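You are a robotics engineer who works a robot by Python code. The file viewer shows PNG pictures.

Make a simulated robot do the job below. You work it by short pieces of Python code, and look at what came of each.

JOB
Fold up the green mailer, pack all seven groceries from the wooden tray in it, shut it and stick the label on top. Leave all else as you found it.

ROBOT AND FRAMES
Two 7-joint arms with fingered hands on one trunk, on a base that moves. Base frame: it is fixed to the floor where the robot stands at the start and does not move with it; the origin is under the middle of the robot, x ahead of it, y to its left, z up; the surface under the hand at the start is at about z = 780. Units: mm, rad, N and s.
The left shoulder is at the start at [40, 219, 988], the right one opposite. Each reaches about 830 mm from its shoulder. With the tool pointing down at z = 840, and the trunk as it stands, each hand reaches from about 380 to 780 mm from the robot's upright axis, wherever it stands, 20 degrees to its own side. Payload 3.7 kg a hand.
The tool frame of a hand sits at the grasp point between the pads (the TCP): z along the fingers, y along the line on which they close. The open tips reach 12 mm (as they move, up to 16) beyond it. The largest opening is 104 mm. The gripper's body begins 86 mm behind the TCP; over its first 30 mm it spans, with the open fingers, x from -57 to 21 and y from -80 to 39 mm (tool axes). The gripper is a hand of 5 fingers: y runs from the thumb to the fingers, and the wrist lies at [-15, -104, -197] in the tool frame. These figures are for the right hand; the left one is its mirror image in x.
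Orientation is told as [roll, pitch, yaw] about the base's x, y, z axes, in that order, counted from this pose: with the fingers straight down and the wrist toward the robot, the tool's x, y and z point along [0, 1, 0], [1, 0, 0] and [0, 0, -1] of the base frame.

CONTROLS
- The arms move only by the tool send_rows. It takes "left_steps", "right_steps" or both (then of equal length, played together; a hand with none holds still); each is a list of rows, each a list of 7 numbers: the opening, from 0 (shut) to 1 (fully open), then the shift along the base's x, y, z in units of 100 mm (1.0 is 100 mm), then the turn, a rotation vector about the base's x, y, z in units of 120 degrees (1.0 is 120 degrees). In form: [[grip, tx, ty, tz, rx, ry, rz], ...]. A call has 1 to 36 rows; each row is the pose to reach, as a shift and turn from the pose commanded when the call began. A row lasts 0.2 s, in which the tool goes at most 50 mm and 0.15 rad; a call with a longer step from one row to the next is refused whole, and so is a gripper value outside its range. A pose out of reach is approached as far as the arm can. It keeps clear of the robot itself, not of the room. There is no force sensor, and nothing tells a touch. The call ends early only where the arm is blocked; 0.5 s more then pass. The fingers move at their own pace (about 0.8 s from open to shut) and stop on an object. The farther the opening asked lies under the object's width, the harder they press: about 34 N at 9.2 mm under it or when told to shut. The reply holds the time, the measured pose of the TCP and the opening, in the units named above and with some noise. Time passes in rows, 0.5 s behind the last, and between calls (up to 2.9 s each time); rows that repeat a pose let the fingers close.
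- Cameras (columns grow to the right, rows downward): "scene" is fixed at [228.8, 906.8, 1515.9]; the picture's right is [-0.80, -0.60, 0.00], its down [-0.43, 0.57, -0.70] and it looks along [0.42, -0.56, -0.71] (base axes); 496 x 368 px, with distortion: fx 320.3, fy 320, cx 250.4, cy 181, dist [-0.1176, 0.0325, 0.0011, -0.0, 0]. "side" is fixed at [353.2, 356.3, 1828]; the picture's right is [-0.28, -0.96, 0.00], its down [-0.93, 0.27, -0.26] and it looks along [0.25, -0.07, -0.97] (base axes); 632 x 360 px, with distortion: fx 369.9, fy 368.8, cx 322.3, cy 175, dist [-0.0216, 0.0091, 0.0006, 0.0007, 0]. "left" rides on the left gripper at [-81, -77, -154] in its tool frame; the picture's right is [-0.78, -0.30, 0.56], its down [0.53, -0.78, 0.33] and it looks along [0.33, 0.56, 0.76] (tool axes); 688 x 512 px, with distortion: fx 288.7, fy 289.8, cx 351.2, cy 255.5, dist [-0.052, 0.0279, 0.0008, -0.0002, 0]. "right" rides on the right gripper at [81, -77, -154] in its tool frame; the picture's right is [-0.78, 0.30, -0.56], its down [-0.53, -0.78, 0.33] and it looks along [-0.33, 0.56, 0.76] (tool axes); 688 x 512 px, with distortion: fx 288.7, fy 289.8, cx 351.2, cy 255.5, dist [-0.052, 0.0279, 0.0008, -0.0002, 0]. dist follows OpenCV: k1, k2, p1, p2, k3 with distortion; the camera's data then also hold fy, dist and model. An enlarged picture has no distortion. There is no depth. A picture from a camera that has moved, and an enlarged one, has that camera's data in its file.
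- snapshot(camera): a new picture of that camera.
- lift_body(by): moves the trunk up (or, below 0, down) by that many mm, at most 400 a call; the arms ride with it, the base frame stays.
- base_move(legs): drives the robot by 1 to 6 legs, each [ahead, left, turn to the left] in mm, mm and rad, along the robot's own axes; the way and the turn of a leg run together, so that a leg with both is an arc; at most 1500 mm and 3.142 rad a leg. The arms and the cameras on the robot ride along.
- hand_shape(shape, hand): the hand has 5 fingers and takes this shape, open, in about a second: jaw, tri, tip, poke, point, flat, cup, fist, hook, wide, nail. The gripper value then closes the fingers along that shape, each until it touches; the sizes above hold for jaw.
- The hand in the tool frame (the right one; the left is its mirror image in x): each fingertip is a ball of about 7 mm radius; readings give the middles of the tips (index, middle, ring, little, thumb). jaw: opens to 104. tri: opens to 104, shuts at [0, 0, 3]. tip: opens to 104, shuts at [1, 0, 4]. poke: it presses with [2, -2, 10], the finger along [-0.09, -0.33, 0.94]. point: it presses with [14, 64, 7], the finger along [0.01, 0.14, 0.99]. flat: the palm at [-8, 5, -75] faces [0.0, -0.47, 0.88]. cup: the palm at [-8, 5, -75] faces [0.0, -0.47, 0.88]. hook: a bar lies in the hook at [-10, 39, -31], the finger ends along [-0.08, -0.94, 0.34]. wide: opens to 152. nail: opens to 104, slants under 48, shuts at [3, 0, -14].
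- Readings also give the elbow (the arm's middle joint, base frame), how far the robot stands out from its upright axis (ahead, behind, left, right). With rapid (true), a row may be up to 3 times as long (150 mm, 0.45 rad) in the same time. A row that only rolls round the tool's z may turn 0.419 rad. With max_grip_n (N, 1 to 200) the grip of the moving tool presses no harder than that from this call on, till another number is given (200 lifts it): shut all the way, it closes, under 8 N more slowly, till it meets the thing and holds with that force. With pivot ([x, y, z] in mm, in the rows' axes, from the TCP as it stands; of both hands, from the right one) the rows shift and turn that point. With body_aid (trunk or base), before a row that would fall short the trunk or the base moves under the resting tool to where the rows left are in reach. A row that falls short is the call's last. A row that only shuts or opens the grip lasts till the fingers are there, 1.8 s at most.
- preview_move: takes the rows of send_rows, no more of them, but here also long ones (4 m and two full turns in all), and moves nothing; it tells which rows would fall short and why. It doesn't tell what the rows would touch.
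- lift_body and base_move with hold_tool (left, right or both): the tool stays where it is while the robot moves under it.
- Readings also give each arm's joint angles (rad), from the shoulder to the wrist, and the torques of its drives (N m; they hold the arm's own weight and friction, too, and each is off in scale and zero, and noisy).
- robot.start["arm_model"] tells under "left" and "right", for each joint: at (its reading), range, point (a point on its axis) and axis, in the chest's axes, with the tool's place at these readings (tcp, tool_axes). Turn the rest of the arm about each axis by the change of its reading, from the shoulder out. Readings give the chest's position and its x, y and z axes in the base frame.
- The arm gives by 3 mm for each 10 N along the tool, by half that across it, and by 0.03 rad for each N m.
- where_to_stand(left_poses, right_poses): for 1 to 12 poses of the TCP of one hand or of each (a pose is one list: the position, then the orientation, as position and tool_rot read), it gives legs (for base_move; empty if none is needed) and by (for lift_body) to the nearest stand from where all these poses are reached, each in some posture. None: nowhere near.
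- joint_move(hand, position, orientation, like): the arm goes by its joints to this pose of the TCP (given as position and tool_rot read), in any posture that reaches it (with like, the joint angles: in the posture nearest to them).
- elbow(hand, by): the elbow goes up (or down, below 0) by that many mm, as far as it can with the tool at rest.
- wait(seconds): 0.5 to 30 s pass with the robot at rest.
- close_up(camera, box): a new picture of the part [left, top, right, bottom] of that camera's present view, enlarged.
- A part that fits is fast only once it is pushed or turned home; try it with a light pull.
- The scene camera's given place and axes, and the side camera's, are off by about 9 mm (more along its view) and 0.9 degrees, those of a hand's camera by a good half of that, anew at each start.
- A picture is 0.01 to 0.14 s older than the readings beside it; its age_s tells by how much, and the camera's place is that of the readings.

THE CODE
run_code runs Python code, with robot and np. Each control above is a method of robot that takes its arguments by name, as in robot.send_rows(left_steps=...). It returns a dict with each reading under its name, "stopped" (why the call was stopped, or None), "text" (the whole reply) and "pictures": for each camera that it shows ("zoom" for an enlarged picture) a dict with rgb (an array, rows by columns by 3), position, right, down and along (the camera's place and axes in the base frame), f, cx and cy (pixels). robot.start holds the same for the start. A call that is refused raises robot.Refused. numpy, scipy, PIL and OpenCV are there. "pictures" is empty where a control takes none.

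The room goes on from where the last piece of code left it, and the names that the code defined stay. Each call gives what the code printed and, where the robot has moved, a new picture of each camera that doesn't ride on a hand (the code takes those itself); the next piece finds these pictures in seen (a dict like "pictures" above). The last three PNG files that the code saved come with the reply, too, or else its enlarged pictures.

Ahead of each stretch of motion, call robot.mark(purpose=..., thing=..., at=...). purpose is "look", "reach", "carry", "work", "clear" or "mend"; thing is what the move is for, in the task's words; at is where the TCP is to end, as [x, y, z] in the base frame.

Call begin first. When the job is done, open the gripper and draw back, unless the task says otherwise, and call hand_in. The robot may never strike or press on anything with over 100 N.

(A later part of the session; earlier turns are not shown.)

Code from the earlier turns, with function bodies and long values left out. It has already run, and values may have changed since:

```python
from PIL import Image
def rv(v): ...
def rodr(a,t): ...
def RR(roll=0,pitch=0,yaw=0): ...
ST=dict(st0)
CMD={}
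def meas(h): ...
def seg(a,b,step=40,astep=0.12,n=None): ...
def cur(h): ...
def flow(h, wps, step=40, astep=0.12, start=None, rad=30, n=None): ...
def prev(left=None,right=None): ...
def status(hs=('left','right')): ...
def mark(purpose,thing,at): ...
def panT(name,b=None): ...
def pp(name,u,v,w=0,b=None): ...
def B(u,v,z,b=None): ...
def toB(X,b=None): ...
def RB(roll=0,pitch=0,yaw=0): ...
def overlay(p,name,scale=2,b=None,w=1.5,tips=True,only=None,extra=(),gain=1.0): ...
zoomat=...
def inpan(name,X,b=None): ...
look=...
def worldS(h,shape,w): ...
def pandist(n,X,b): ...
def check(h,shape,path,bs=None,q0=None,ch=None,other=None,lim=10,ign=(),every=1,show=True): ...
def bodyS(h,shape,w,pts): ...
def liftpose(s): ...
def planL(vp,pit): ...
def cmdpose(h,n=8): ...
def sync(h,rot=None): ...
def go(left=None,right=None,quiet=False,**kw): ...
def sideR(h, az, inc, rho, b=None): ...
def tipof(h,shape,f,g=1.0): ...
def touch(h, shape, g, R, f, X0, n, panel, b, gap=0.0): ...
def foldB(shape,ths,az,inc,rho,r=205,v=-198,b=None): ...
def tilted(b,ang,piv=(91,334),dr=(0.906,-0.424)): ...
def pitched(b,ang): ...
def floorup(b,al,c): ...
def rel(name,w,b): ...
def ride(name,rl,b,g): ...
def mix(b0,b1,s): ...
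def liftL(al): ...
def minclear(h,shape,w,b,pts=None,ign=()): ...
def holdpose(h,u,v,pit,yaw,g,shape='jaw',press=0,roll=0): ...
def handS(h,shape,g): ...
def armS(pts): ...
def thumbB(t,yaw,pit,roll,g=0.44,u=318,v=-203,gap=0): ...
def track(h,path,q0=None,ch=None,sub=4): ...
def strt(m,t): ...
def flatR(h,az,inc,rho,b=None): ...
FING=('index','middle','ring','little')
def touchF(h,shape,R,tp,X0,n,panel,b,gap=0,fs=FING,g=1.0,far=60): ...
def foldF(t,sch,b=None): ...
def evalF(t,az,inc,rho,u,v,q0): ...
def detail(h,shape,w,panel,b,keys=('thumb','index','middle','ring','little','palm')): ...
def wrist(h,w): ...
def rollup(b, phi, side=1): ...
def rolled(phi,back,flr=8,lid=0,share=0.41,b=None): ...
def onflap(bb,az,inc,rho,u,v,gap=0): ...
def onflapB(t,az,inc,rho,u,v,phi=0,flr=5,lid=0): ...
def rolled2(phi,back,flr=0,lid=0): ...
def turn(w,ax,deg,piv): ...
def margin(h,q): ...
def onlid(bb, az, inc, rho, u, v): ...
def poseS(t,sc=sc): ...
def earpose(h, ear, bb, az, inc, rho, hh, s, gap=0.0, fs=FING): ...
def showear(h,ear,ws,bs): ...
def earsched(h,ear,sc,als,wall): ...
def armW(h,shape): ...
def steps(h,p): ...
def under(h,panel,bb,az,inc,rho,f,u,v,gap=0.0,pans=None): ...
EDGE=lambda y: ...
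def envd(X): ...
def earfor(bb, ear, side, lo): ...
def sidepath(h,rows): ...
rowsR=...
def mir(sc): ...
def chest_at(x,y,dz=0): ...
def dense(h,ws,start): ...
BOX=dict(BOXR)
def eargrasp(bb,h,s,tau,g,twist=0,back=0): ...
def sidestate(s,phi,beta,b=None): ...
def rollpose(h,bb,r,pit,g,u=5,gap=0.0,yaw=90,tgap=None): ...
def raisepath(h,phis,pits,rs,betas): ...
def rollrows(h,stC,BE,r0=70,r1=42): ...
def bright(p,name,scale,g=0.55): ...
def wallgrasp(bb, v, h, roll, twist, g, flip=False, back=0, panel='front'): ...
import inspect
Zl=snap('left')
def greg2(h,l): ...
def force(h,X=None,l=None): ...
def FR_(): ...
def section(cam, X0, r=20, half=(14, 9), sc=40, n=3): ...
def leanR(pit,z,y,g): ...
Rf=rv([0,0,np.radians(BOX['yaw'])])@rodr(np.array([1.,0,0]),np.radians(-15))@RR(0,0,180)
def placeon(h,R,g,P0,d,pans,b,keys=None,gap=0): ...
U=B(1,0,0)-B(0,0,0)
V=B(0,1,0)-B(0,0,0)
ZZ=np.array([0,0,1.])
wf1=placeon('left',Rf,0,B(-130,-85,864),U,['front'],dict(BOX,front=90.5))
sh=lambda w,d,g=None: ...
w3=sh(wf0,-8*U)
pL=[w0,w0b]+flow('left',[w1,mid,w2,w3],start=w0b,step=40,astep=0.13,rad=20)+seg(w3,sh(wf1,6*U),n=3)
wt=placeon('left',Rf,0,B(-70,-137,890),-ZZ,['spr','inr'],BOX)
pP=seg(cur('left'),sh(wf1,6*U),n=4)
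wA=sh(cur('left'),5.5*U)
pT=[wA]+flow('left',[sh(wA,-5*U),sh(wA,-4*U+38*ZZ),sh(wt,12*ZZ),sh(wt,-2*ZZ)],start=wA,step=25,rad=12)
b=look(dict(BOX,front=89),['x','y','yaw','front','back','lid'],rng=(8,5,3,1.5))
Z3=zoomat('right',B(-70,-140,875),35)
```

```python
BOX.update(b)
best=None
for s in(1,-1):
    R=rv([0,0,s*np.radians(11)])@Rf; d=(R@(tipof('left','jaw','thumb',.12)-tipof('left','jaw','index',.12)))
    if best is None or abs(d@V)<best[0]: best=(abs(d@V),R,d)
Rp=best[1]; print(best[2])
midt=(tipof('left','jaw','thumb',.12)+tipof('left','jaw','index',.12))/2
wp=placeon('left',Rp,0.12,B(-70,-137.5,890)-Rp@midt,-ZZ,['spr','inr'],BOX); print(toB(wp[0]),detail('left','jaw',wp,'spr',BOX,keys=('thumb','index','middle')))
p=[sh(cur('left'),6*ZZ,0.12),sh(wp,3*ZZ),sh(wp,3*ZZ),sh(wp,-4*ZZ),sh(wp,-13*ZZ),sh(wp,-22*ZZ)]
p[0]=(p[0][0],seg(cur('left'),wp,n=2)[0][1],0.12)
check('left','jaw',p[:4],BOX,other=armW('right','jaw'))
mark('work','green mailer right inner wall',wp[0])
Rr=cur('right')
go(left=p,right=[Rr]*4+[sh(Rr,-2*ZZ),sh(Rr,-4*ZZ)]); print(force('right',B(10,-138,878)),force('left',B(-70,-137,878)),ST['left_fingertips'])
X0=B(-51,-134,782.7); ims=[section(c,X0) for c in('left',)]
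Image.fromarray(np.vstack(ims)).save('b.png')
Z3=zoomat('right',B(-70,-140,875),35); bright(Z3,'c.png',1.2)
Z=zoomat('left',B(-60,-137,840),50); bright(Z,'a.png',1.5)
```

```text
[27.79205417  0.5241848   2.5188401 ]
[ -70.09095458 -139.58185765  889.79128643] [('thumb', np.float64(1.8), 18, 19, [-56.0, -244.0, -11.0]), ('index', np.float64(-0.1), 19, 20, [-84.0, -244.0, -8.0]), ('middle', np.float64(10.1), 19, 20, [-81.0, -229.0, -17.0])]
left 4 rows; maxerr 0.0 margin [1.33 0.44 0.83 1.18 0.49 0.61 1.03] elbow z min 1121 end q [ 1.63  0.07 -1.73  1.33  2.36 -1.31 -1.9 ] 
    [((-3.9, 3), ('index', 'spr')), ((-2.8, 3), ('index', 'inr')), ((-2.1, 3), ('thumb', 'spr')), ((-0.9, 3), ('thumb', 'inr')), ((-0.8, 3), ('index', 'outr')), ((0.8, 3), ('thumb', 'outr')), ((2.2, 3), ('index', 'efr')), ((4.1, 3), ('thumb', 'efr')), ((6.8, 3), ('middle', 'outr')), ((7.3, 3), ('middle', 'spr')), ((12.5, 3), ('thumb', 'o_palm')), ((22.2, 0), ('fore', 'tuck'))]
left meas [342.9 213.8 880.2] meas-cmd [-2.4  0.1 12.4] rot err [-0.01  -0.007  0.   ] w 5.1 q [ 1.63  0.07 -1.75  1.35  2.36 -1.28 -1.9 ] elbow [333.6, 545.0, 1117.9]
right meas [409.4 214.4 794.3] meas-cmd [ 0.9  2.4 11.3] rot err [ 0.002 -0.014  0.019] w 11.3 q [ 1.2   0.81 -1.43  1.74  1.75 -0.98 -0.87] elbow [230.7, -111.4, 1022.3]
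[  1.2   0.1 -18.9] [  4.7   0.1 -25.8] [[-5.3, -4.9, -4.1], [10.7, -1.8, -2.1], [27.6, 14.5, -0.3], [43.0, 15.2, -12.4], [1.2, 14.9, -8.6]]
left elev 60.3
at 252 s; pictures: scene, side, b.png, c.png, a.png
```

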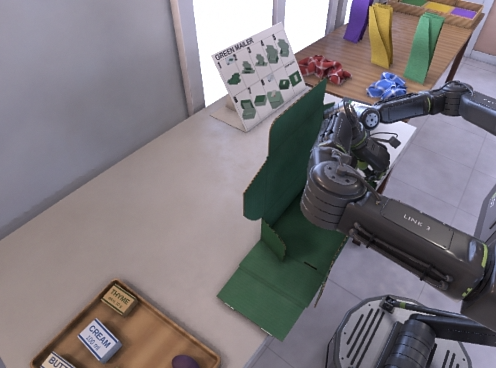

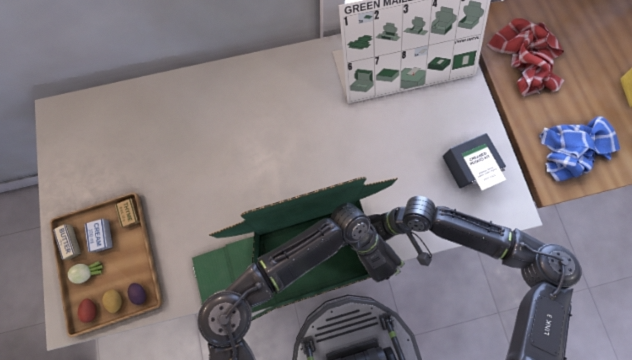

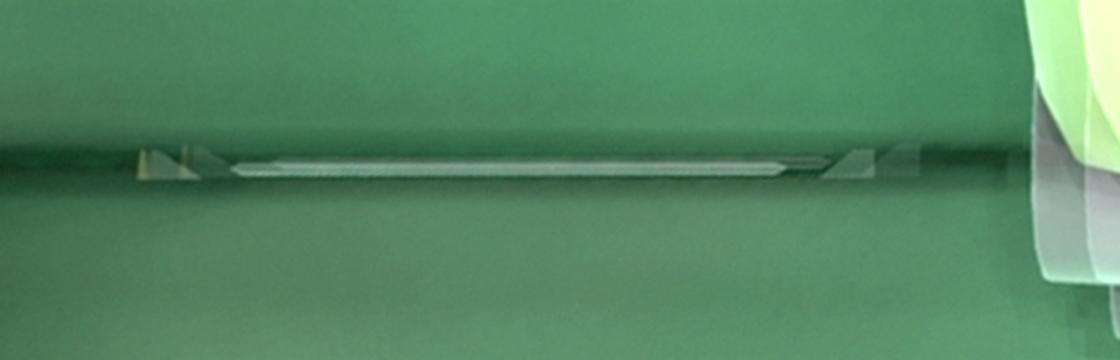

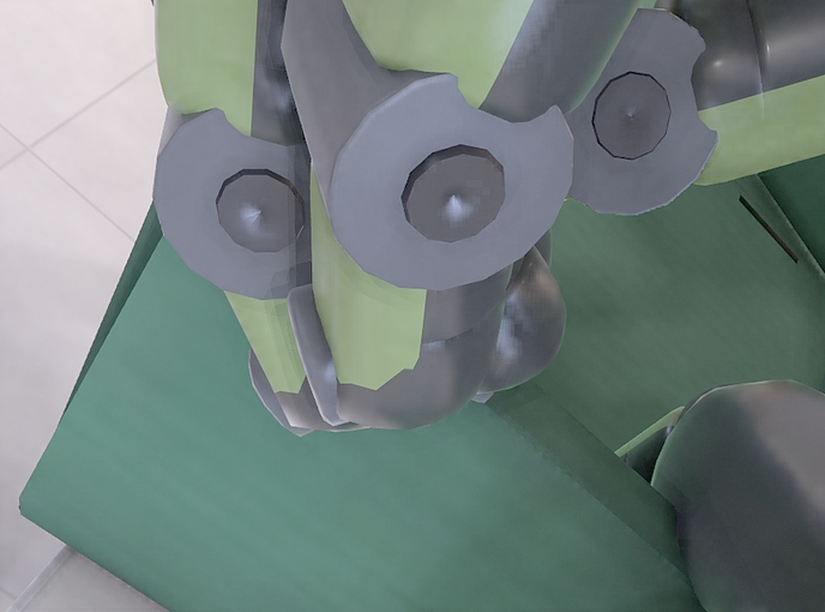

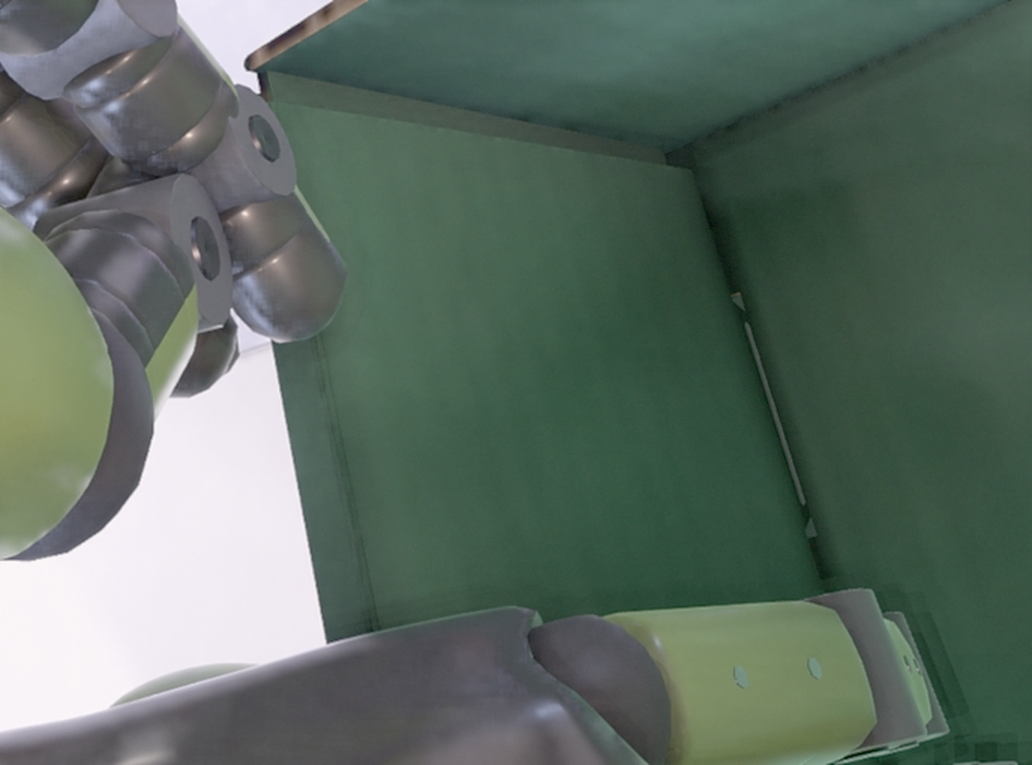

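```python
ims=[section('left',B(-51,-134,782.7),n=1),section('left',B(-51,-134,782.7),n=1),section('scene',B(51,-134,782.7),n=3)]
Image.fromarray(np.vstack(ims)).save('b.png')
Z=zoomat('left',B(-51,-134,783),12); bright(Z,'a.png',1.5)
Z3=zoomat('right',B(-30,-140,875),15); bright(Z3,'c.png',1.2)
```

```text
left elev 60.5
left elev 60.5
scene elev 46.8
at 258 s; pictures: b.png, a.png, c.png
```

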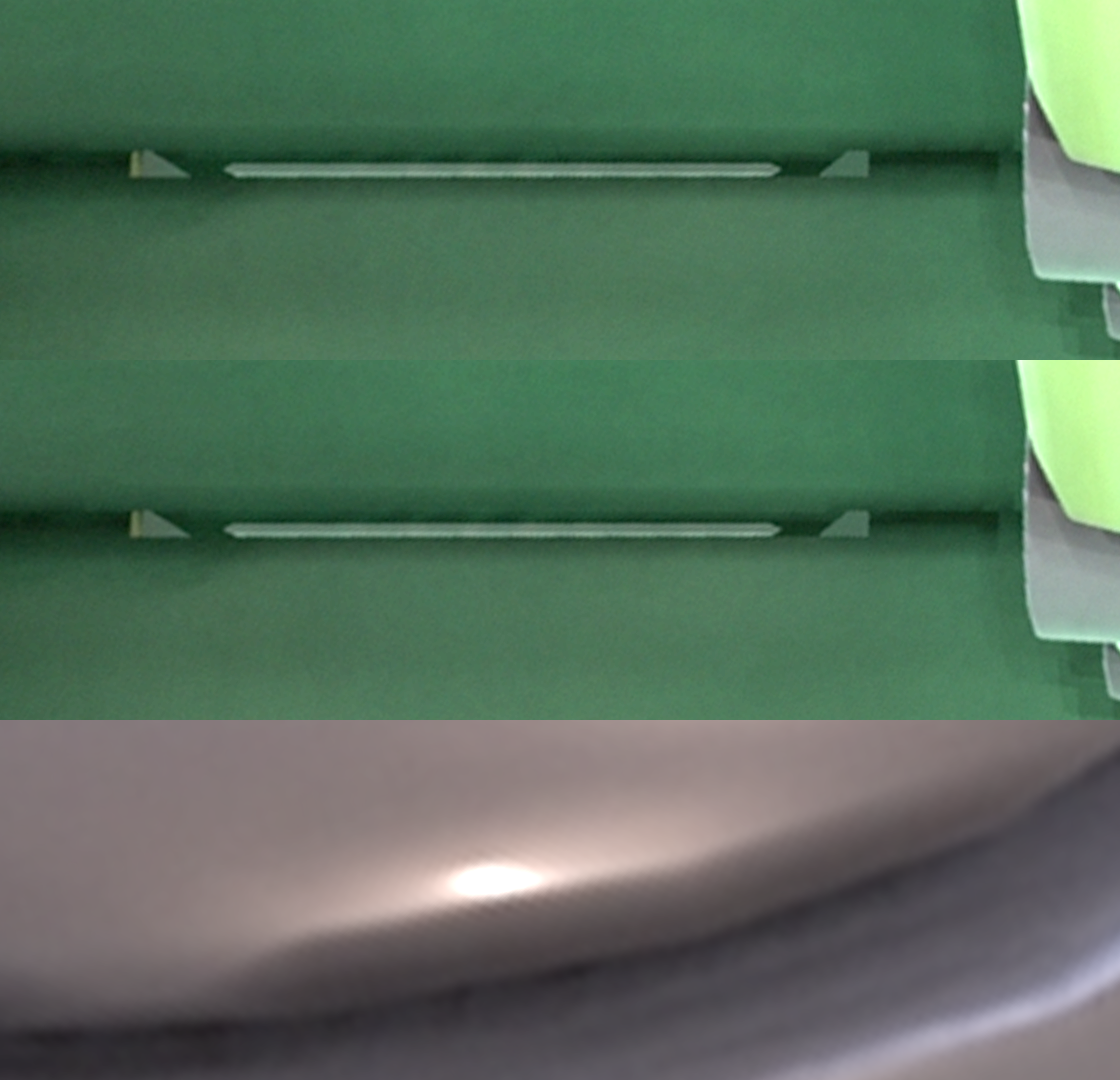

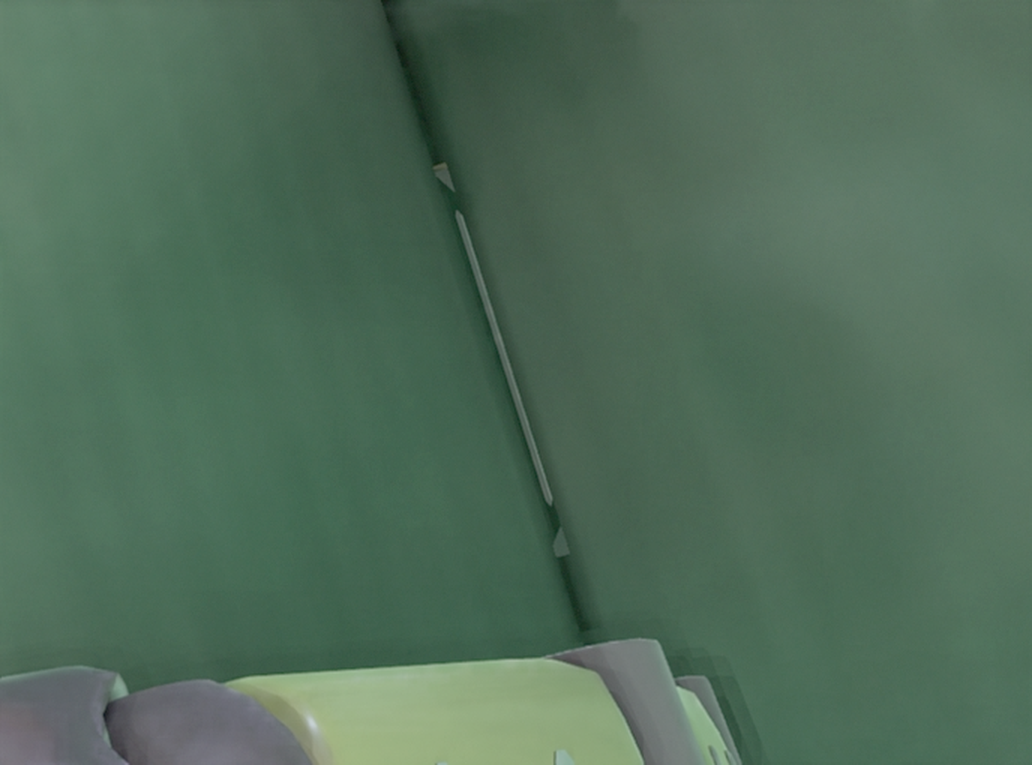

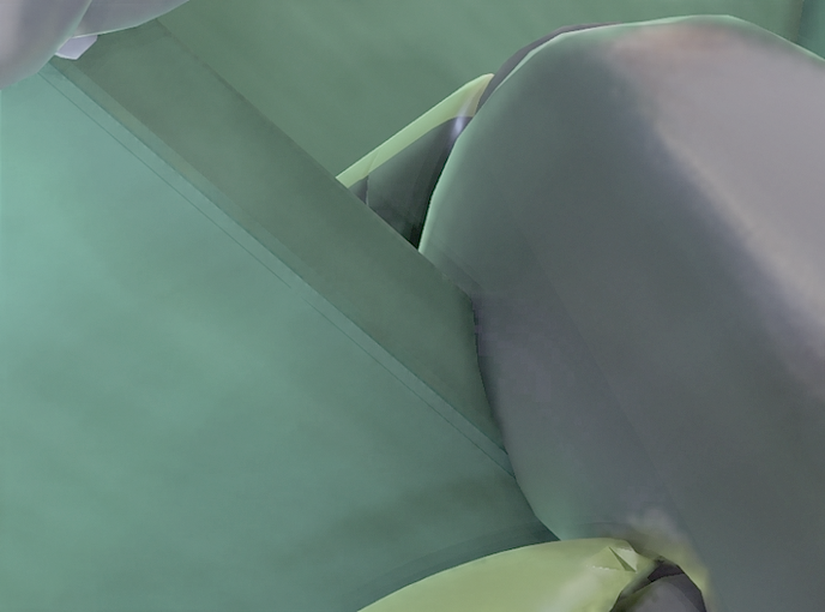

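```python
BOX.update(spr=90,inr=90,outr=90,ebl=72,front=86.8)
def earpush(h,ear,al,R,g,ref,s,hh,b=None,gap=0,keys=None):
    bb=dict(b or BOX); bb[ear]=al; su=1 if ear[1]=='b' else -1; sv=1 if ear[2]=='l' else -1
    n=-panT(ear,bb)[1][:,2]; P0=pp(ear,su*(96.7+hh),sv*(139.7+s),0,bb)-R@tipof(h,'jaw',ref,g)+n*8
    return placeon(h,R,g,P0+n*5,-n,[ear],bb,keys=keys,gap=gap),bb
Rf20=rv([0,0,np.radians(BOX['yaw'])])@rodr(np.array([1.,0,0]),np.radians(-18))@RR(0,0,180)
alsF=[-10,15,45,75,105,130,150,165,174]
wsF=[];bsF=[]
for al in alsF:
    for g in np.arange(0.04,0.75,0.01):
        w,bb=earpush('left','efl',al,Rf20,g,'thumb',55,70,keys=['thumb'])
        S=worldS('left','jaw',w); A=np.vstack([S[k] for k in FING]); u=inpan('front',A[:,:3].mean(0),bb)[2]
        d=min((pandist(p,A[:,:3],bb)-A[:,3]).min() for p in('front','efl'))
        if al<100: 
            if g>=0.66: break
        elif u<0 and d>=np.interp(al,[105,165,174],[8,3,0]): break
    wsF.append(w); bsF.append(bb); print(al,toB(w[0]).round(0),round(g,2),round(d,1))
tr=check('left','jaw',wsF,bsF,q0=track('left',seg(cur('left'),wsF[0]))[-1][0],other=armW('right','jaw'),ign=(('thumb','efl'),))
for roll,pit,yaw in((45,0,-115),(45,-10,-100),(40,-15,-100),(50,0,-125)):
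    R=RB(roll,pit,yaw); ws=[];bs=[]
    for al in (72,95,120,145,162,174):
        w,bb=earpush('left','ebl',al,R,0.12,'ring',52,50); ws.append(w); bs.append(bb)
    print(roll,pit,yaw,R[:,2].round(2),[toB(w[0]).round(0).tolist() for w in ws]); print([min(detail('left','jaw',w,'ebl',bb),key=lambda d:d[1])[::2] for w,bb in zip(ws,bs)])
    check('left','jaw',ws,bs,q0=track('left',seg(wsF[-1],ws[0]),tr[-1][0])[-1][0],other=armW('right','jaw'),ign=('ebl',))
```

```text
-10 [-162.  193.  852.] 0.66 76.9
15 [-137.  196.  854.] 0.66 70.5
45 [-110.  186.  855.] 0.66 42.5
75 [-92. 163. 856.] 0.66 24.0
105 [-82. 135. 856.] 0.57 8.1
130 [-85. 112. 856.] 0.47 6.0
150 [-90.  97. 856.] 0.33 4.9
165 [-96.  90. 855.] 0.2 4.0
174 [-99.  87. 855.] 0.09 0.9
left 9 rows; maxerr 0.0 margin [1.31 1.11 0.67 0.44 0.58 0.44 0.57] elbow z min 1114 end q [ 1.63  0.7  -1.84  1.8   2.28 -1.44 -2.27] 
    [((0.9, 8), ('middle', 'front')), ((1.1, 8), ('index', 'front')), ((1.4, 8), ('ring', 'front')), ((4.1, 8), ('little', 'front')), ((5.6, 8), ('thumb', 'front')), ((6.1, 8), ('index', 'efl')), ((7.6, 8), ('middle', 'efl')), ((9.6, 8), ('ring', 'efl'))]
45 0 -115 [ 0.65 -0.29 -0.71] [[46.0, 206.0, 812.0], [32.0, 170.0, 812.0], [35.0, 144.0, 812.0], [47.0, 124.0, 812.0], [60.0, 114.0, 812.0], [71.0, 110.0, 812.0]]
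[('middle', 9, [159.0, 231.0, -10.0]), ('middle', 9, [159.0, 236.0, -9.0]), ('little', 13, [166.0, 192.0, -8.0]), ('little', 13, [166.0, 193.0, -8.0]), ('little', 13, [166.0, 193.0, -8.0]), ('little', 13, [166.0, 194.0, -8.0])]
left 6 rows; maxerr 0.0 margin [1.56 1.34 0.73 0.66 0.38 1.36 0.58] elbow z min 1069 end q [ 1.41  0.99 -1.82  1.74  2.33 -0.45 -2.16] 
    [((5.3, 5), ('little', 'back')), ((6.1, 5), ('ring', 'back')), ((9.1, 5), ('thumb', 'back'))]
45 -10 -100 [ 0.68 -0.23 -0.7 ] [[42.0, 206.0, 810.0], [26.0, 172.0, 810.0], [30.0, 135.0, 810.0], [42.0, 116.0, 810.0], [55.0, 107.0, 810.0], [64.0, 103.0, 810.0]]
[('middle', 9, [163.0, 224.0, -10.0]), ('middle', 9, [163.0, 233.0, -10.0]), ('ring', 18, [147.0, 192.0, -8.0]), ('little', 13, [166.0, 189.0, -8.0]), ('little', 13, [166.0, 189.0, -8.0]), ('little', 13, [166.0, 190.0, -8.0])]
left 6 rows; maxerr 0.0 margin [1.58 1.28 0.65 0.55 0.17 1.61 0.56] elbow z min 1064 end q [ 1.39  1.02 -1.9   1.86  2.56 -0.12 -2.18] 
    [((-13.2, 4), ('cam', 'efl')), ((5.0, 5), ('little', 'back')), ((6.9, 5), ('ring', 'back'))]
40 -15 -100 [ 0.6  -0.29 -0.74] [[39.0, 202.0, 811.0], [24.0, 169.0, 811.0], [29.0, 134.0, 811.0], [40.0, 115.0, 811.0], [51.0, 106.0, 811.0], [61.0, 102.0, 811.0]]
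[('middle', 9, [168.0, 223.0, -10.0]), ('middle', 9, [168.0, 231.0, -10.0]), ('ring', 18, [147.0, 192.0, -8.0]), ('little', 13, [166.0, 187.0, -8.0]), ('little', 13, [166.0, 188.0, -8.0]), ('little', 13, [166.0, 188.0, -8.0])]
left 6 rows; maxerr 0.0 margin [1.64 1.3  0.75 0.61 0.1  1.5  0.6 ] elbow z min 1058 end q [ 1.33  1.03 -1.81  1.81  2.65 -0.25 -2.19] 
    [((-5.8, 4), ('cam', 'efl')), ((4.8, 5), ('little', 'back')), ((8.6, 5), ('ring', 'back'))]
50 0 -125 [ 0.64 -0.43 -0.64] [[48.0, 200.0, 810.0], [38.0, 166.0, 810.0], [41.0, 143.0, 810.0], [54.0, 124.0, 810.0], [67.0, 114.0, 810.0], [76.0, 111.0, 810.0]]
[('middle', 9, [156.0, 235.0, -10.0]), ('little', 13, [166.0, 193.0, -8.0]), ('little', 13, [166.0, 193.0, -8.0]), ('ring', 18, [147.0, 192.0, -8.0]), ('ring', 18, [147.0, 192.0, -8.0]), ('thumb', 18, [124.0, 160.0, -9.0])]
left 6 rows; maxerr 0.0 margin [1.66 1.37 0.85 0.79 0.26 1.2  0.3 ] elbow z min 1051 end q [ 1.3   0.97 -1.71  1.61  2.53 -0.64 -2.53] 
    [((2.0, 5), ('thumb', 'back')), ((6.4, 5), ('ring', 'back')), ((7.3, 5), ('little', 'back'))]
at 258 s; pictures: none, as the robot has not moved
```

```python
def upto(ws,bs,step=30,astep=0.13):
    P=[];Bs=[]
    for i in range(1,len(ws)):
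        s_=seg(ws[i-1],ws[i],step,astep); P+=s_
        for k in range(len(s_)):
            t=(k+1)/len(s_); Bs.append({key:(1-t)*bs[i-1].get(key,0)+t*bs[i].get(key,0) for key in set(bs[i])|set(bs[i-1])})
    return P,Bs
Lw=cur('left'); Pm=meas('left')[0]
wa=(Pm+np.array([0,0,18.]),Lw[1],0.3); w_pre=sh(wsF[0],-14*U); 
pA=flow('left',[wa,(B(-150,60,905),Rf20,0.6),sh(w_pre,40*ZZ-10*V),w_pre],step=45,rad=30)
pF,bF=upto([w_pre]+wsF[1:],[bsF[0]]+bsF[1:],step=24)
pF+=[(pF[-1][0]+np.array([-1,0,0]),pF[-1][1],0.04)]; bF+=[bF[-1]]
B1=dict(BOX,efl=92)
relF=[(wsF[6][0]+6*ZZ,Rf20,wsF[6][2]),(wsF[5][0]+12*ZZ,Rf20,wsF[5][2]),(wsF[4][0]+22*ZZ,Rf20,0.5)]
Rb=RB(42,0,-115); wsB=[];bsB=[]
for al in (72,95,120,145,162,175):
    w,bb=earpush('left','ebl',al,Rb,0.12,'ring',52,58,b=B1); wsB.append(w); bsB.append(bb)
nB=-panT('ebl',bsB[0])[1][:,2]; wb_pre=sh(wsB[0],14*nB)
pM=flow('left',[sh(relF[-1],22*ZZ+15*V,0.35),(B(-15,232,880),seg(relF[-1],wb_pre,n=4)[2][1],0.12),wb_pre],start=relF[-1],step=35,astep=0.13)
pB,bB=upto([wb_pre]+wsB[1:],bsB,step=20)
allp=pA+pF+relF+pM+pB; allb=[BOX]*len(pA)+bF+[dict(BOX,efl=a) for a in(150,130,105)]+[B1]*len(pM)+bB
tr=check('left','jaw',allp,allb,other=armW('right','jaw')); steps('left',allp); print(len(pA),len(pF),len(pM),len(pB))
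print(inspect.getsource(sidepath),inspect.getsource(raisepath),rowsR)
```

```text
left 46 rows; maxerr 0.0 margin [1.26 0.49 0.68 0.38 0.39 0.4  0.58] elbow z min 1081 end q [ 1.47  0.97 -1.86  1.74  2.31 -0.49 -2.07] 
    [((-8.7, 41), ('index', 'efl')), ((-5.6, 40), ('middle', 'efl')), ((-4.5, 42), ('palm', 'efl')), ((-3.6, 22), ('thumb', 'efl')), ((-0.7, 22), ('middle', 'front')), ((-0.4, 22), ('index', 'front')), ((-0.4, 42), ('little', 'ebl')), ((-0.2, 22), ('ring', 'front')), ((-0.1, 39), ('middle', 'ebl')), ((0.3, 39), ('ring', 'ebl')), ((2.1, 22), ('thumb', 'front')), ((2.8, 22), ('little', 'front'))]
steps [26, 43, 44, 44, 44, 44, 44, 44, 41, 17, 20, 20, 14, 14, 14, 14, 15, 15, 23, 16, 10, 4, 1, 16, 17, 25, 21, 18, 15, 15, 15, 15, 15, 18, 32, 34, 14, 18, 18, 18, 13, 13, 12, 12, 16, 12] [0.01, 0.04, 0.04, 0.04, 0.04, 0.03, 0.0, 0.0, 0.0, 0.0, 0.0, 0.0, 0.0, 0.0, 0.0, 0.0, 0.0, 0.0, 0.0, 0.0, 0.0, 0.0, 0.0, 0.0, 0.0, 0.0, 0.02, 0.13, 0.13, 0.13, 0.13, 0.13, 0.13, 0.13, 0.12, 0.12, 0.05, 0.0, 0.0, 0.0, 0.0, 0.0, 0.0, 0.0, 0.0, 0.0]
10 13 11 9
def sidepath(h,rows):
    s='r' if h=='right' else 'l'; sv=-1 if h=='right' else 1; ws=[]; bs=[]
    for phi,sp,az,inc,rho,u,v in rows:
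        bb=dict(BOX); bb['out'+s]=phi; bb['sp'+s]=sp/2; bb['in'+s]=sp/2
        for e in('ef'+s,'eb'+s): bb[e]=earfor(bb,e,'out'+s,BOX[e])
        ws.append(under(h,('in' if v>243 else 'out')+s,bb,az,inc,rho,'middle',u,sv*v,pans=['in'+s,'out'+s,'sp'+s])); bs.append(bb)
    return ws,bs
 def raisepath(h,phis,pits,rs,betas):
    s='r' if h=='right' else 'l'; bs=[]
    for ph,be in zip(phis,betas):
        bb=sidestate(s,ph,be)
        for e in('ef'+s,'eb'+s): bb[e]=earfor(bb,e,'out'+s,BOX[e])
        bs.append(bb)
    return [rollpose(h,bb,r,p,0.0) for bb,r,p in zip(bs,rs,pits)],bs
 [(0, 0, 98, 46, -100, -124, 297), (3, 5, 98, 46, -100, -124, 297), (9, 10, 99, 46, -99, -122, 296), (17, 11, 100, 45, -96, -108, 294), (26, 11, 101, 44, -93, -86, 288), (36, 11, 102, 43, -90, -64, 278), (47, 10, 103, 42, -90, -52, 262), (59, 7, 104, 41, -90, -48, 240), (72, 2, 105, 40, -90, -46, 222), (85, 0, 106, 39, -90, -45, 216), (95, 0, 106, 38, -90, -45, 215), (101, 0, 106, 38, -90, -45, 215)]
at 258 s; pictures: none, as the robot has not moved
```

```python
for roll,pit,yaw in((22,0,-115),(25,0,-120),(20,-10,-112),(25,-10,-120)):
    Rb=RB(roll,pit,yaw); wsB=[];bsB=[]
    for al in (72,95,120,145,162,175):
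        w,bb=earpush('left','ebl',al,Rb,0.12,'ring',50,62,b=B1); wsB.append(w); bsB.append(bb)
    print(roll,pit,yaw,[toB(w[0]).round(0).tolist() for w in wsB]); print([min(detail('left','jaw',w,'ebl',bb),key=lambda d:d[1])[::2] for w,bb in zip(wsB,bsB)])
    pB,bB=upto(wsB,bsB,step=12)
    check('left','jaw',pB,bB,q0=track('left',seg(relF[-1],wsB[0]),tr[25][0])[-1][0],other=armW('right','jaw'),ign=('ebl',),lim=14)
```

```text
22 0 -115 [[41.0, 206.0, 833.0], [29.0, 176.0, 833.0], [28.0, 153.0, 833.0], [37.0, 132.0, 833.0], [48.0, 121.0, 833.0], [59.0, 115.0, 833.0]]
[('middle', 11, [179.0, 219.0, -10.0]), ('ring', 11, [184.0, 205.0, -9.0]), ('little', 12, [182.0, 189.0, -9.0]), ('little', 13, [176.0, 189.0, -8.0]), ('little', 13, [176.0, 192.0, -8.0]), ('little', 13, [176.0, 194.0, -8.0])]
left 11 rows; maxerr 0.0 margin [1.39 1.25 0.71 0.8  0.58 1.05 1.14] elbow z min 1099 end q [ 1.57  0.85 -1.84  1.6   2.24 -0.85 -1.71] 
    [((-3.2, 10), ('wrist', 'fll')), ((-1.5, 4), ('index', 'efl')), ((4.6, 10), ('little', 'back')), ((9.0, 10), ('fore', 'fll')), ((9.0, 10), ('little', 'lid')), ((9.6, 10), ('palm', 'fll')), ((10.1, 2), ('middle', 'efl')), ((12.3, 10), ('ring', 'back'))]
25 0 -120 [[43.0, 205.0, 832.0], [31.0, 175.0, 832.0], [31.0, 153.0, 832.0], [40.0, 133.0, 832.0], [52.0, 122.0, 832.0], [63.0, 116.0, 832.0]]
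[('middle', 11, [178.0, 221.0, -10.0]), ('little', 12, [183.0, 187.0, -9.0]), ('little', 13, [177.0, 187.0, -8.0]), ('little', 13, [177.0, 190.0, -8.0]), ('little', 13, [177.0, 193.0, -8.0]), ('little', 13, [177.0, 194.0, -8.0])]
left 11 rows; maxerr 0.0 margin [1.42 1.25 0.74 0.83 0.55 1.02 1.  ] elbow z min 1094 end q [ 1.54  0.85 -1.81  1.56  2.28 -0.89 -1.86] 
    [((-5.2, 10), ('wrist', 'fll')), ((-0.8, 4), ('index', 'efl')), ((4.7, 10), ('little', 'back')), ((7.0, 10), ('fore', 'fll')), ((7.0, 10), ('palm', 'fll')), ((7.7, 3), ('middle', 'efl')), ((9.2, 10), ('little', 'lid')), ((11.0, 10), ('ring', 'back'))]
20 -10 -112 [[38.0, 200.0, 832.0], [27.0, 170.0, 832.0], [27.0, 149.0, 832.0], [35.0, 130.0, 832.0], [45.0, 119.0, 832.0], [55.0, 113.0, 832.0]]
[('middle', 11, [184.0, 217.0, -8.0]), ('ring', 11, [187.0, 202.0, -9.0]), ('little', 13, [176.0, 182.0, -8.0]), ('little', 13, [176.0, 186.0, -8.0]), ('little', 13, [176.0, 189.0, -8.0]), ('little', 13, [176.0, 191.0, -8.0])]
left 11 rows; maxerr 0.0 margin [1.46 1.27 0.74 0.88 0.38 1.01 1.05] elbow z min 1086 end q [ 1.5   0.87 -1.81  1.53  2.46 -0.88 -1.82] 
    [((1.3, 10), ('wrist', 'fll')), ((2.2, 4), ('index', 'efl')), ((4.4, 10), ('little', 'back')), ((4.7, 10), ('palm', 'fll')), ((8.1, 10), ('little', 'lid')), ((11.1, 10), ('palm', 'lid')), ((17.6, 10), ('fore', 'fll'))]
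25 -10 -120 [[41.0, 199.0, 829.0], [31.0, 170.0, 829.0], [31.0, 150.0, 829.0], [39.0, 131.0, 829.0], [50.0, 120.0, 829.0], [61.0, 114.0, 829.0]]
[('middle', 11, [181.0, 221.0, -9.0]), ('little', 12, [183.0, 185.0, -9.0]), ('little', 13, [177.0, 184.0, -8.0]), ('little', 13, [177.0, 187.0, -8.0]), ('little', 13, [177.0, 190.0, -8.0]), ('little', 13, [177.0, 192.0, -8.0])]
left 11 rows; maxerr 0.0 margin [1.5  1.26 0.78 0.94 0.34 0.93 0.87] elbow z min 1078 end q [ 1.46  0.86 -1.77  1.46  2.5  -0.96 -2.02] 
    [((-5.7, 10), ('wrist', 'fll')), ((-0.5, 10), ('palm', 'fll')), ((2.8, 4), ('index', 'efl')), ((4.3, 10), ('little', 'back')), ((8.3, 10), ('little', 'lid')), ((11.7, 10), ('palm', 'lid')), ((11.9, 3), ('middle', 'efl')), ((12.3, 10), ('ring', 'back')), ((17.8, 10), ('fore', 'fll'))]
at 258 s; pictures: none, as the robot has not moved
```

```python
wsB=[];bsB=[]
for al,roll,s_ in ((72,16,44),(95,16,42),(120,20,42),(145,28,46),(162,34,48),(175,35,48)):
    w,bb=earpush('left','ebl',al,RB(roll,-6,-110),0.12,'ring',s_,64,b=B1); wsB.append(w); bsB.append(bb)
wb_pre=sh(wsB[0],14*nB)
pM=flow('left',[sh(relF[-1],24*ZZ+15*V,0.35),(B(-5,228,890),seg(relF[-1],wb_pre,n=4)[2][1],0.12),wb_pre],start=relF[-1],step=35,astep=0.13)
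pB,bB=upto([wb_pre]+wsB[1:],bsB,step=20)
allp=pA+pF+relF+pM+pB; allb=[BOX]*len(pA)+bF+[dict(BOX,efl=a) for a in(150,130,105)]+[B1]*len(pM)+bB
tr=check('left','jaw',allp,allb,other=armW('right','jaw'),ign=(('thumb','efl'),'front','ebl'),lim=12); steps('left',allp); prev(left=allp)
```

```text
left 46 rows; maxerr 0.0 margin [1.26 0.49 0.7  0.38 0.43 0.39 0.58] elbow z min 1079 end q [ 1.45  0.98 -1.8   1.73  2.32 -0.56 -1.9 ] 
    [((4.0, 45), ('little', 'back')), ((4.6, 22), ('index', 'efl')), ((5.0, 0), ('index', 'spr')), ((5.9, 0), ('index', 'inr')), ((6.0, 22), ('middle', 'efl')), ((7.7, 0), ('thumb', 'spr')), ((8.0, 22), ('ring', 'efl')), ((8.0, 45), ('little', 'lid')), ((8.3, 0), ('index', 'outr')), ((8.4, 0), ('thumb', 'inr')), ((8.5, 0), ('middle', 'spr')), ((8.7, 0), ('middle', 'outr'))]
steps [26, 43, 44, 44, 44, 44, 44, 44, 41, 17, 20, 20, 14, 14, 14, 14, 15, 15, 23, 16, 10, 4, 1, 16, 17, 25, 21, 19, 15, 15, 15, 15, 15, 16, 28, 32, 13, 15, 15, 15, 10, 10, 12, 12, 18, 12] [0.01, 0.04, 0.04, 0.04, 0.04, 0.03, 0.0, 0.0, 0.0, 0.0, 0.0, 0.0, 0.0, 0.0, 0.0, 0.0, 0.0, 0.0, 0.0, 0.0, 0.0, 0.0, 0.0, 0.0, 0.0, 0.0, 0.02, 0.13, 0.13, 0.13, 0.13, 0.13, 0.13, 0.13, 0.13, 0.13, 0.05, 0.0, 0.0, 0.0, 0.03, 0.03, 0.07, 0.07, 0.1, 0.02]
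every row is in reach
at 260 s; pictures: scene, side
```

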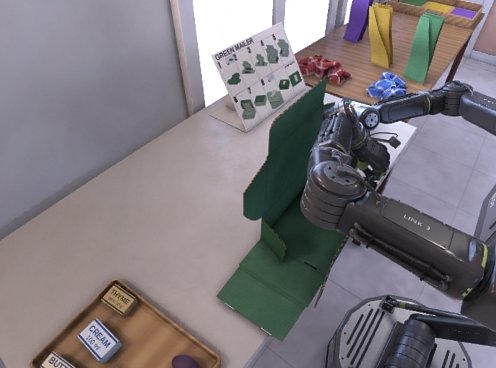

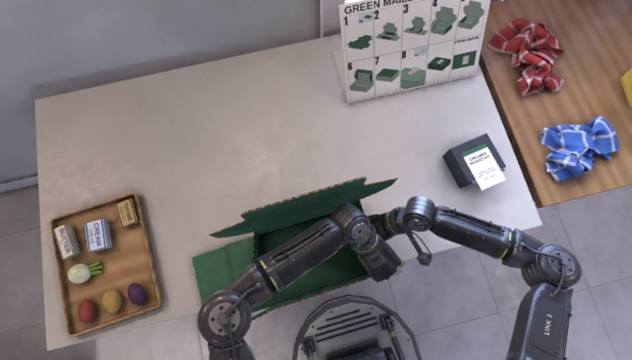

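```python
mark('reach','green mailer left front ear',w_pre[0])
go(left=pA); print(force('right',B(10,-138,878)),force('left')); status(['right'])
b=look(dict(BOX),['x','y','yaw','front','back','lid','efl'],rng=(8,5,3,1.5))
print({k:round(v,1) for k,v in b.items()})
ims=[section('left',B(-51,-134,782.7),n=1),section('scene',B(-51,-134,782.7),n=3),section('scene',B(51,-134,782.7),n=3)]
Image.fromarray(np.vstack(ims)).save('a.png'); overlay(Zl,'c.png',1.5,b=b)
```

```text
left meas [231.2 543.7 853.3] meas-cmd [-1.2 -0.   1.1] rot err [-0.004 -0.004  0.001] w 68.2 q [ 1.59  1.14 -1.82  2.14  2.15 -1.51 -2.31] elbow [166.3, 824.9, 1105.5]
[  4.2   2.  -21.2] [-0.3 -0.2  1.2]
right meas [409.7 214.8 793.8] meas-cmd [ 1.2  2.8 10.8] rot err [-0.002 -0.012  0.019] w 11.3 q [ 1.19  0.81 -1.44  1.74  1.75 -0.98 -0.87] elbow [232.3, -112.4, 1028.3]
581 pts, med res 0.61 {'x': 412.5, 'y': 354.5, 'yaw': 1.2, 'front': 87.7, 'back': 89.7, 'lid': 1.5, 'efl': -15.1}
{'x': 412.5, 'y': 354.5, 'yaw': 1.2, 'z': 781.2, 'efl': -15.1, 'efr': 92, 'front': 87.7, 'back': 89.7, 'lid': 1.5, 'flr': 0, 'ebr': 91, 'outr': 90, 'inr': 90, 'spr': 90, 'ebl': 72}
code183:11: RuntimeWarning: invalid value encountered in divide
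  im=np.mean(acc,0); im=np.clip((im/np.percentile(im,99.5))**0.8*255,0,255).astype(np.uint8); print(cam,'elev',np.degrees(e).round(1)); return im
code183:11: RuntimeWarning: invalid value encountered in cast
  im=np.mean(acc,0); im=np.clip((im/np.percentile(im,99.5))**0.8*255,0,255).astype(np.uint8); print(cam,'elev',np.degrees(e).round(1)); return im
left elev 23.0
scene elev 46.8
scene elev 46.8
at 263 s; pictures: scene, side, b.png, a.png, c.png
```

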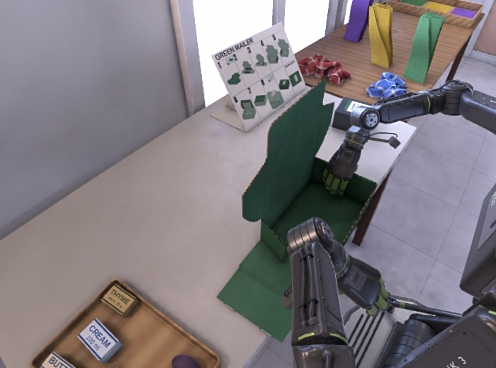

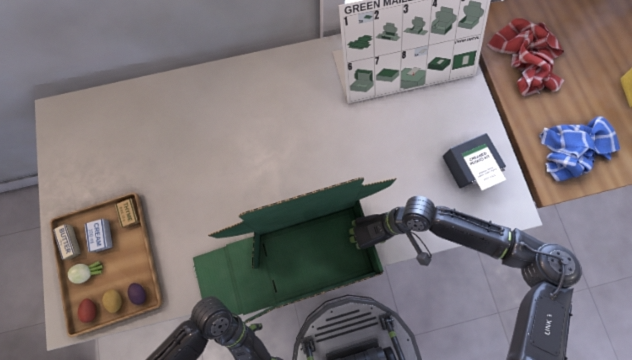

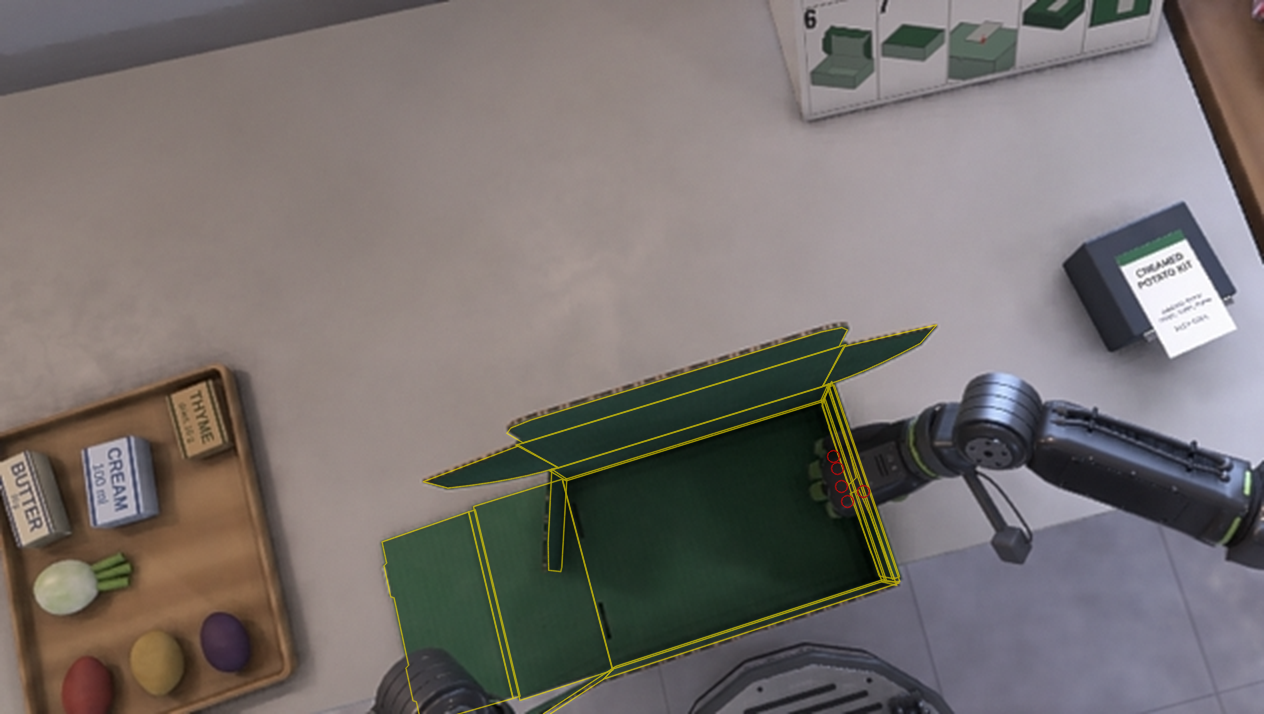

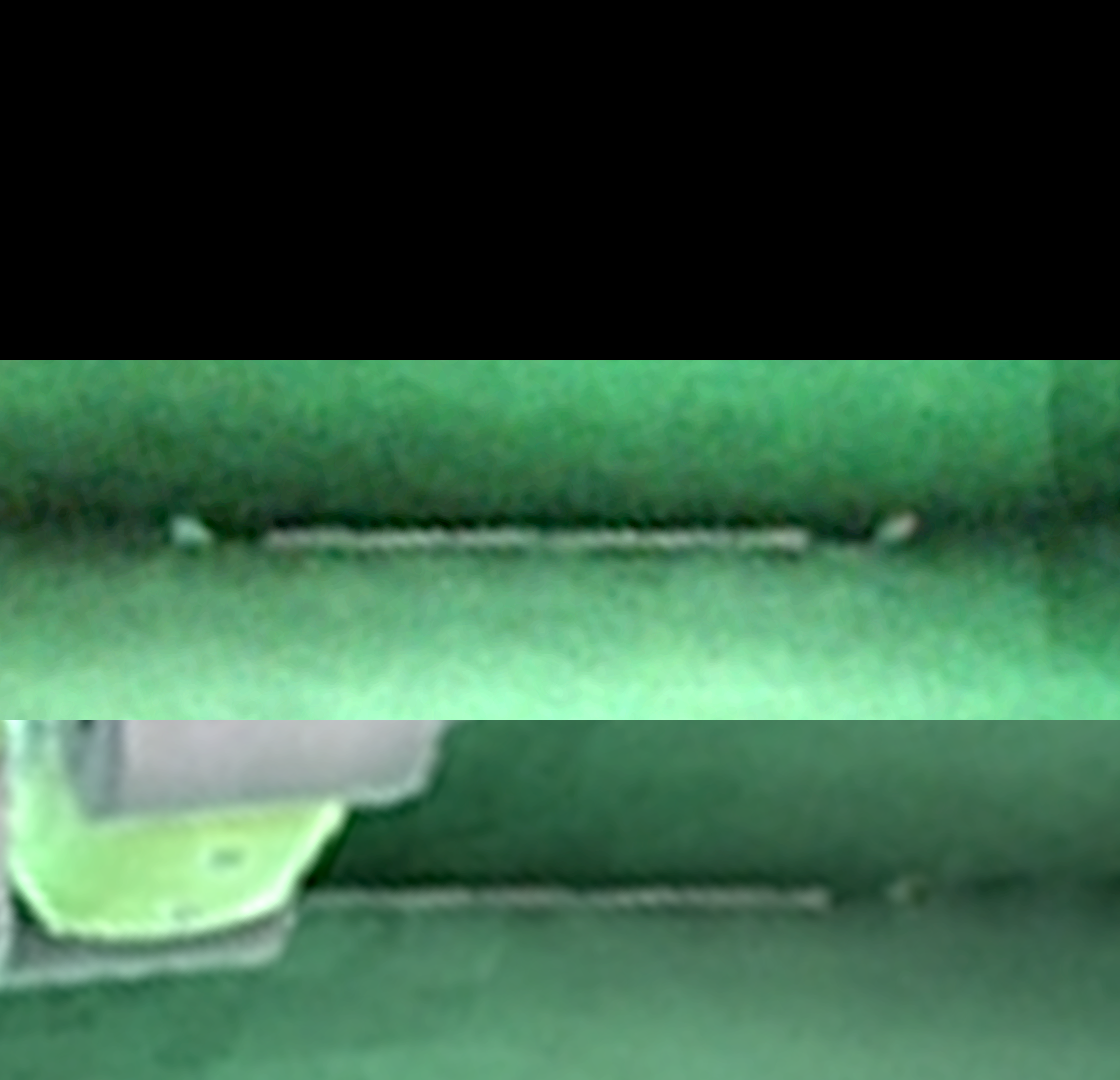

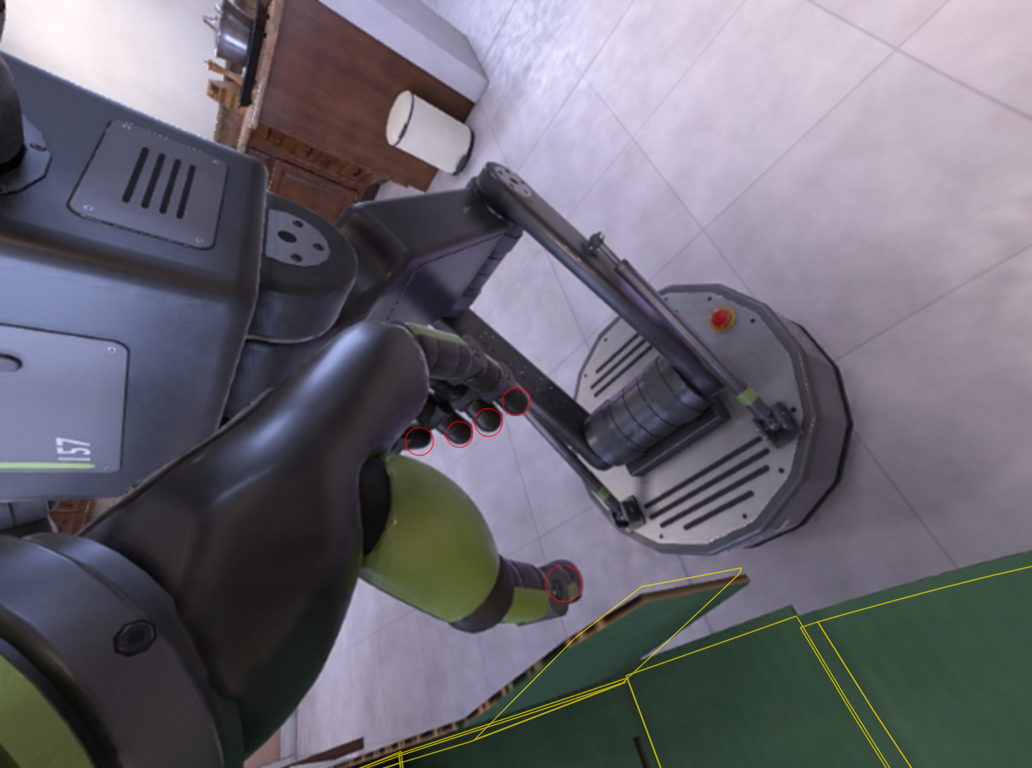

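```python
BOX.update(b)
mark('work','green mailer left front ear',pF[-1][0])
go(left=pF); print(force('right',B(10,-138,878)),force('left'))
Z=zoomat('left',B(-90,95,850),90); overlay(Z,'c.png',1.3,b=dict(BOX,efl=174))
Z=zoomat('scene',B(-90,95,850),90); bright(Z,'a.png',1.6)
```

```text
left meas [311.4 438.1 854.8] meas-cmd [ 0.2 -1.4  0.1] rot err [-0.007 -0.     0.003] w 15.4 q [ 1.58  0.71 -1.77  1.82  2.24 -1.45 -2.22] elbow [269.3, 735.6, 1105.7]
[  5.4   0.5 -21.5] [-4.6  0.7 -3.3]
at 266 s; pictures: scene, side, c.png, a.png
```

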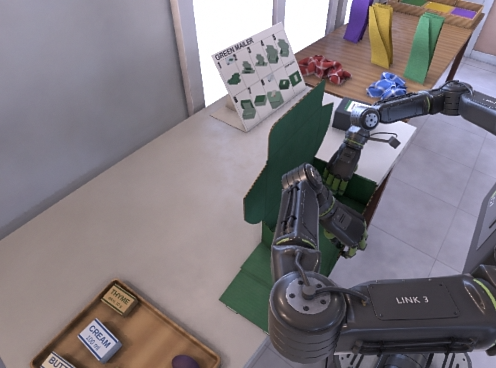

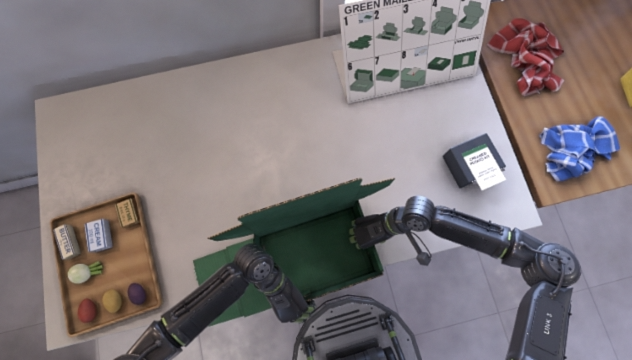

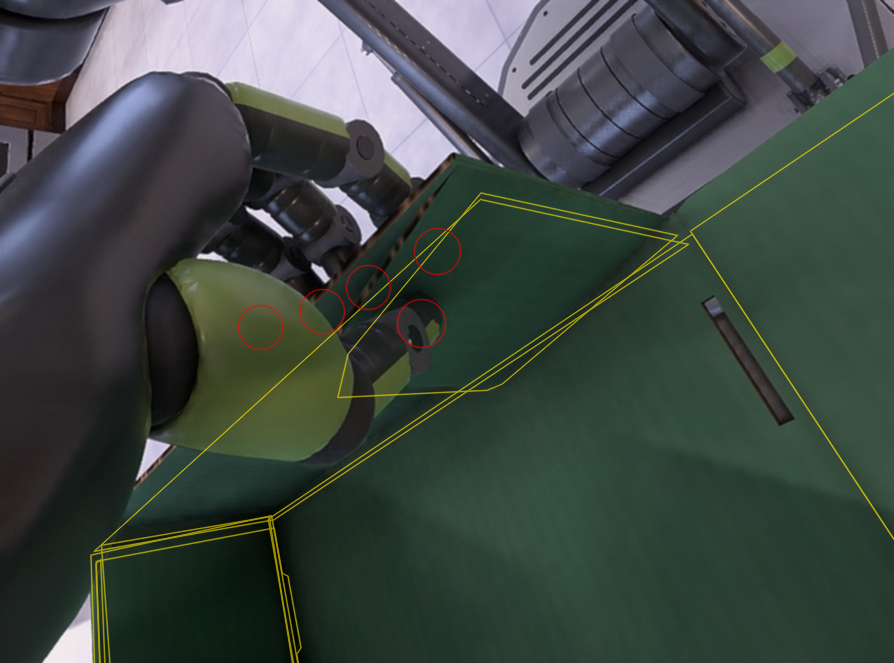

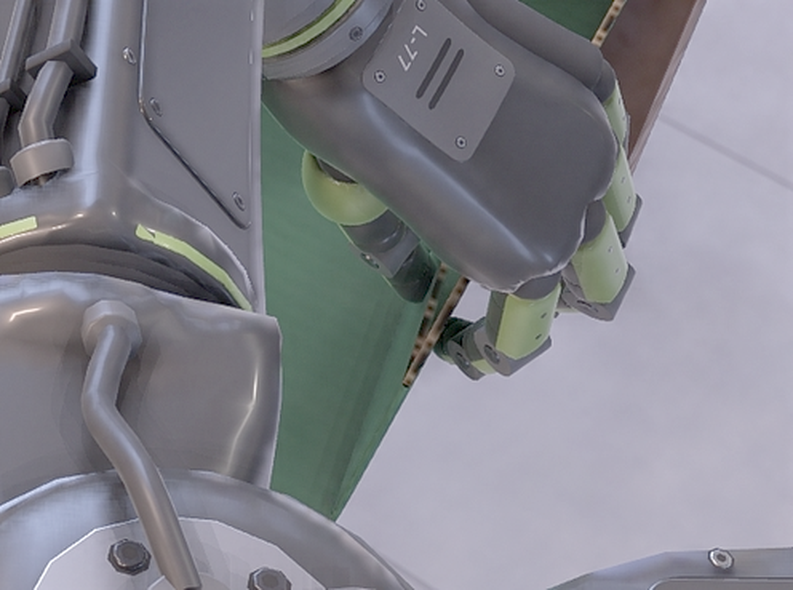

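```python
mark('reach','green mailer left back ear',wb_pre[0])
go(left=relF+pM); print(force('right',B(10,-138,878)),force('left'))
b=look(dict(BOX,efl=90,front=85.5),['x','y','yaw','front','back','lid'],rng=(8,5,3,1.5))
print({k:round(v,1) for k,v in b.items()}); overlay(Zl,'c.png',1.5,b=b)
Z=zoomat('side',B(-30,150,830),90); overlay(Z,'a.png',2,b=b)
```

```text
left meas [455.3 571.7 836.9] meas-cmd [-0.6  1.   0.6] rot err [-0.001 -0.002  0.   ] w 9.8 q [ 1.53  1.04 -1.8   1.49  2.39 -1.07 -1.84] elbow [193.6, 808.7, 1093.1]
[  3.2   0.2 -21.5] [-0.1 -1.8 -0.4]
661 pts, med res 1.05 {'x': 416.4, 'y': 354.9, 'yaw': -0.3, 'front': 85.8, 'back': 90.0, 'lid': 1.1}
{'x': 416.4, 'y': 354.9, 'yaw': -0.3, 'z': 781.2, 'efl': 90, 'efr': 92, 'front': 85.8, 'back': 90.0, 'lid': 1.1, 'flr': 0, 'ebr': 91, 'outr': 90, 'inr': 90, 'spr': 90, 'ebl': 72}
at 270 s; pictures: scene, side, b.png, c.png, a.png
```

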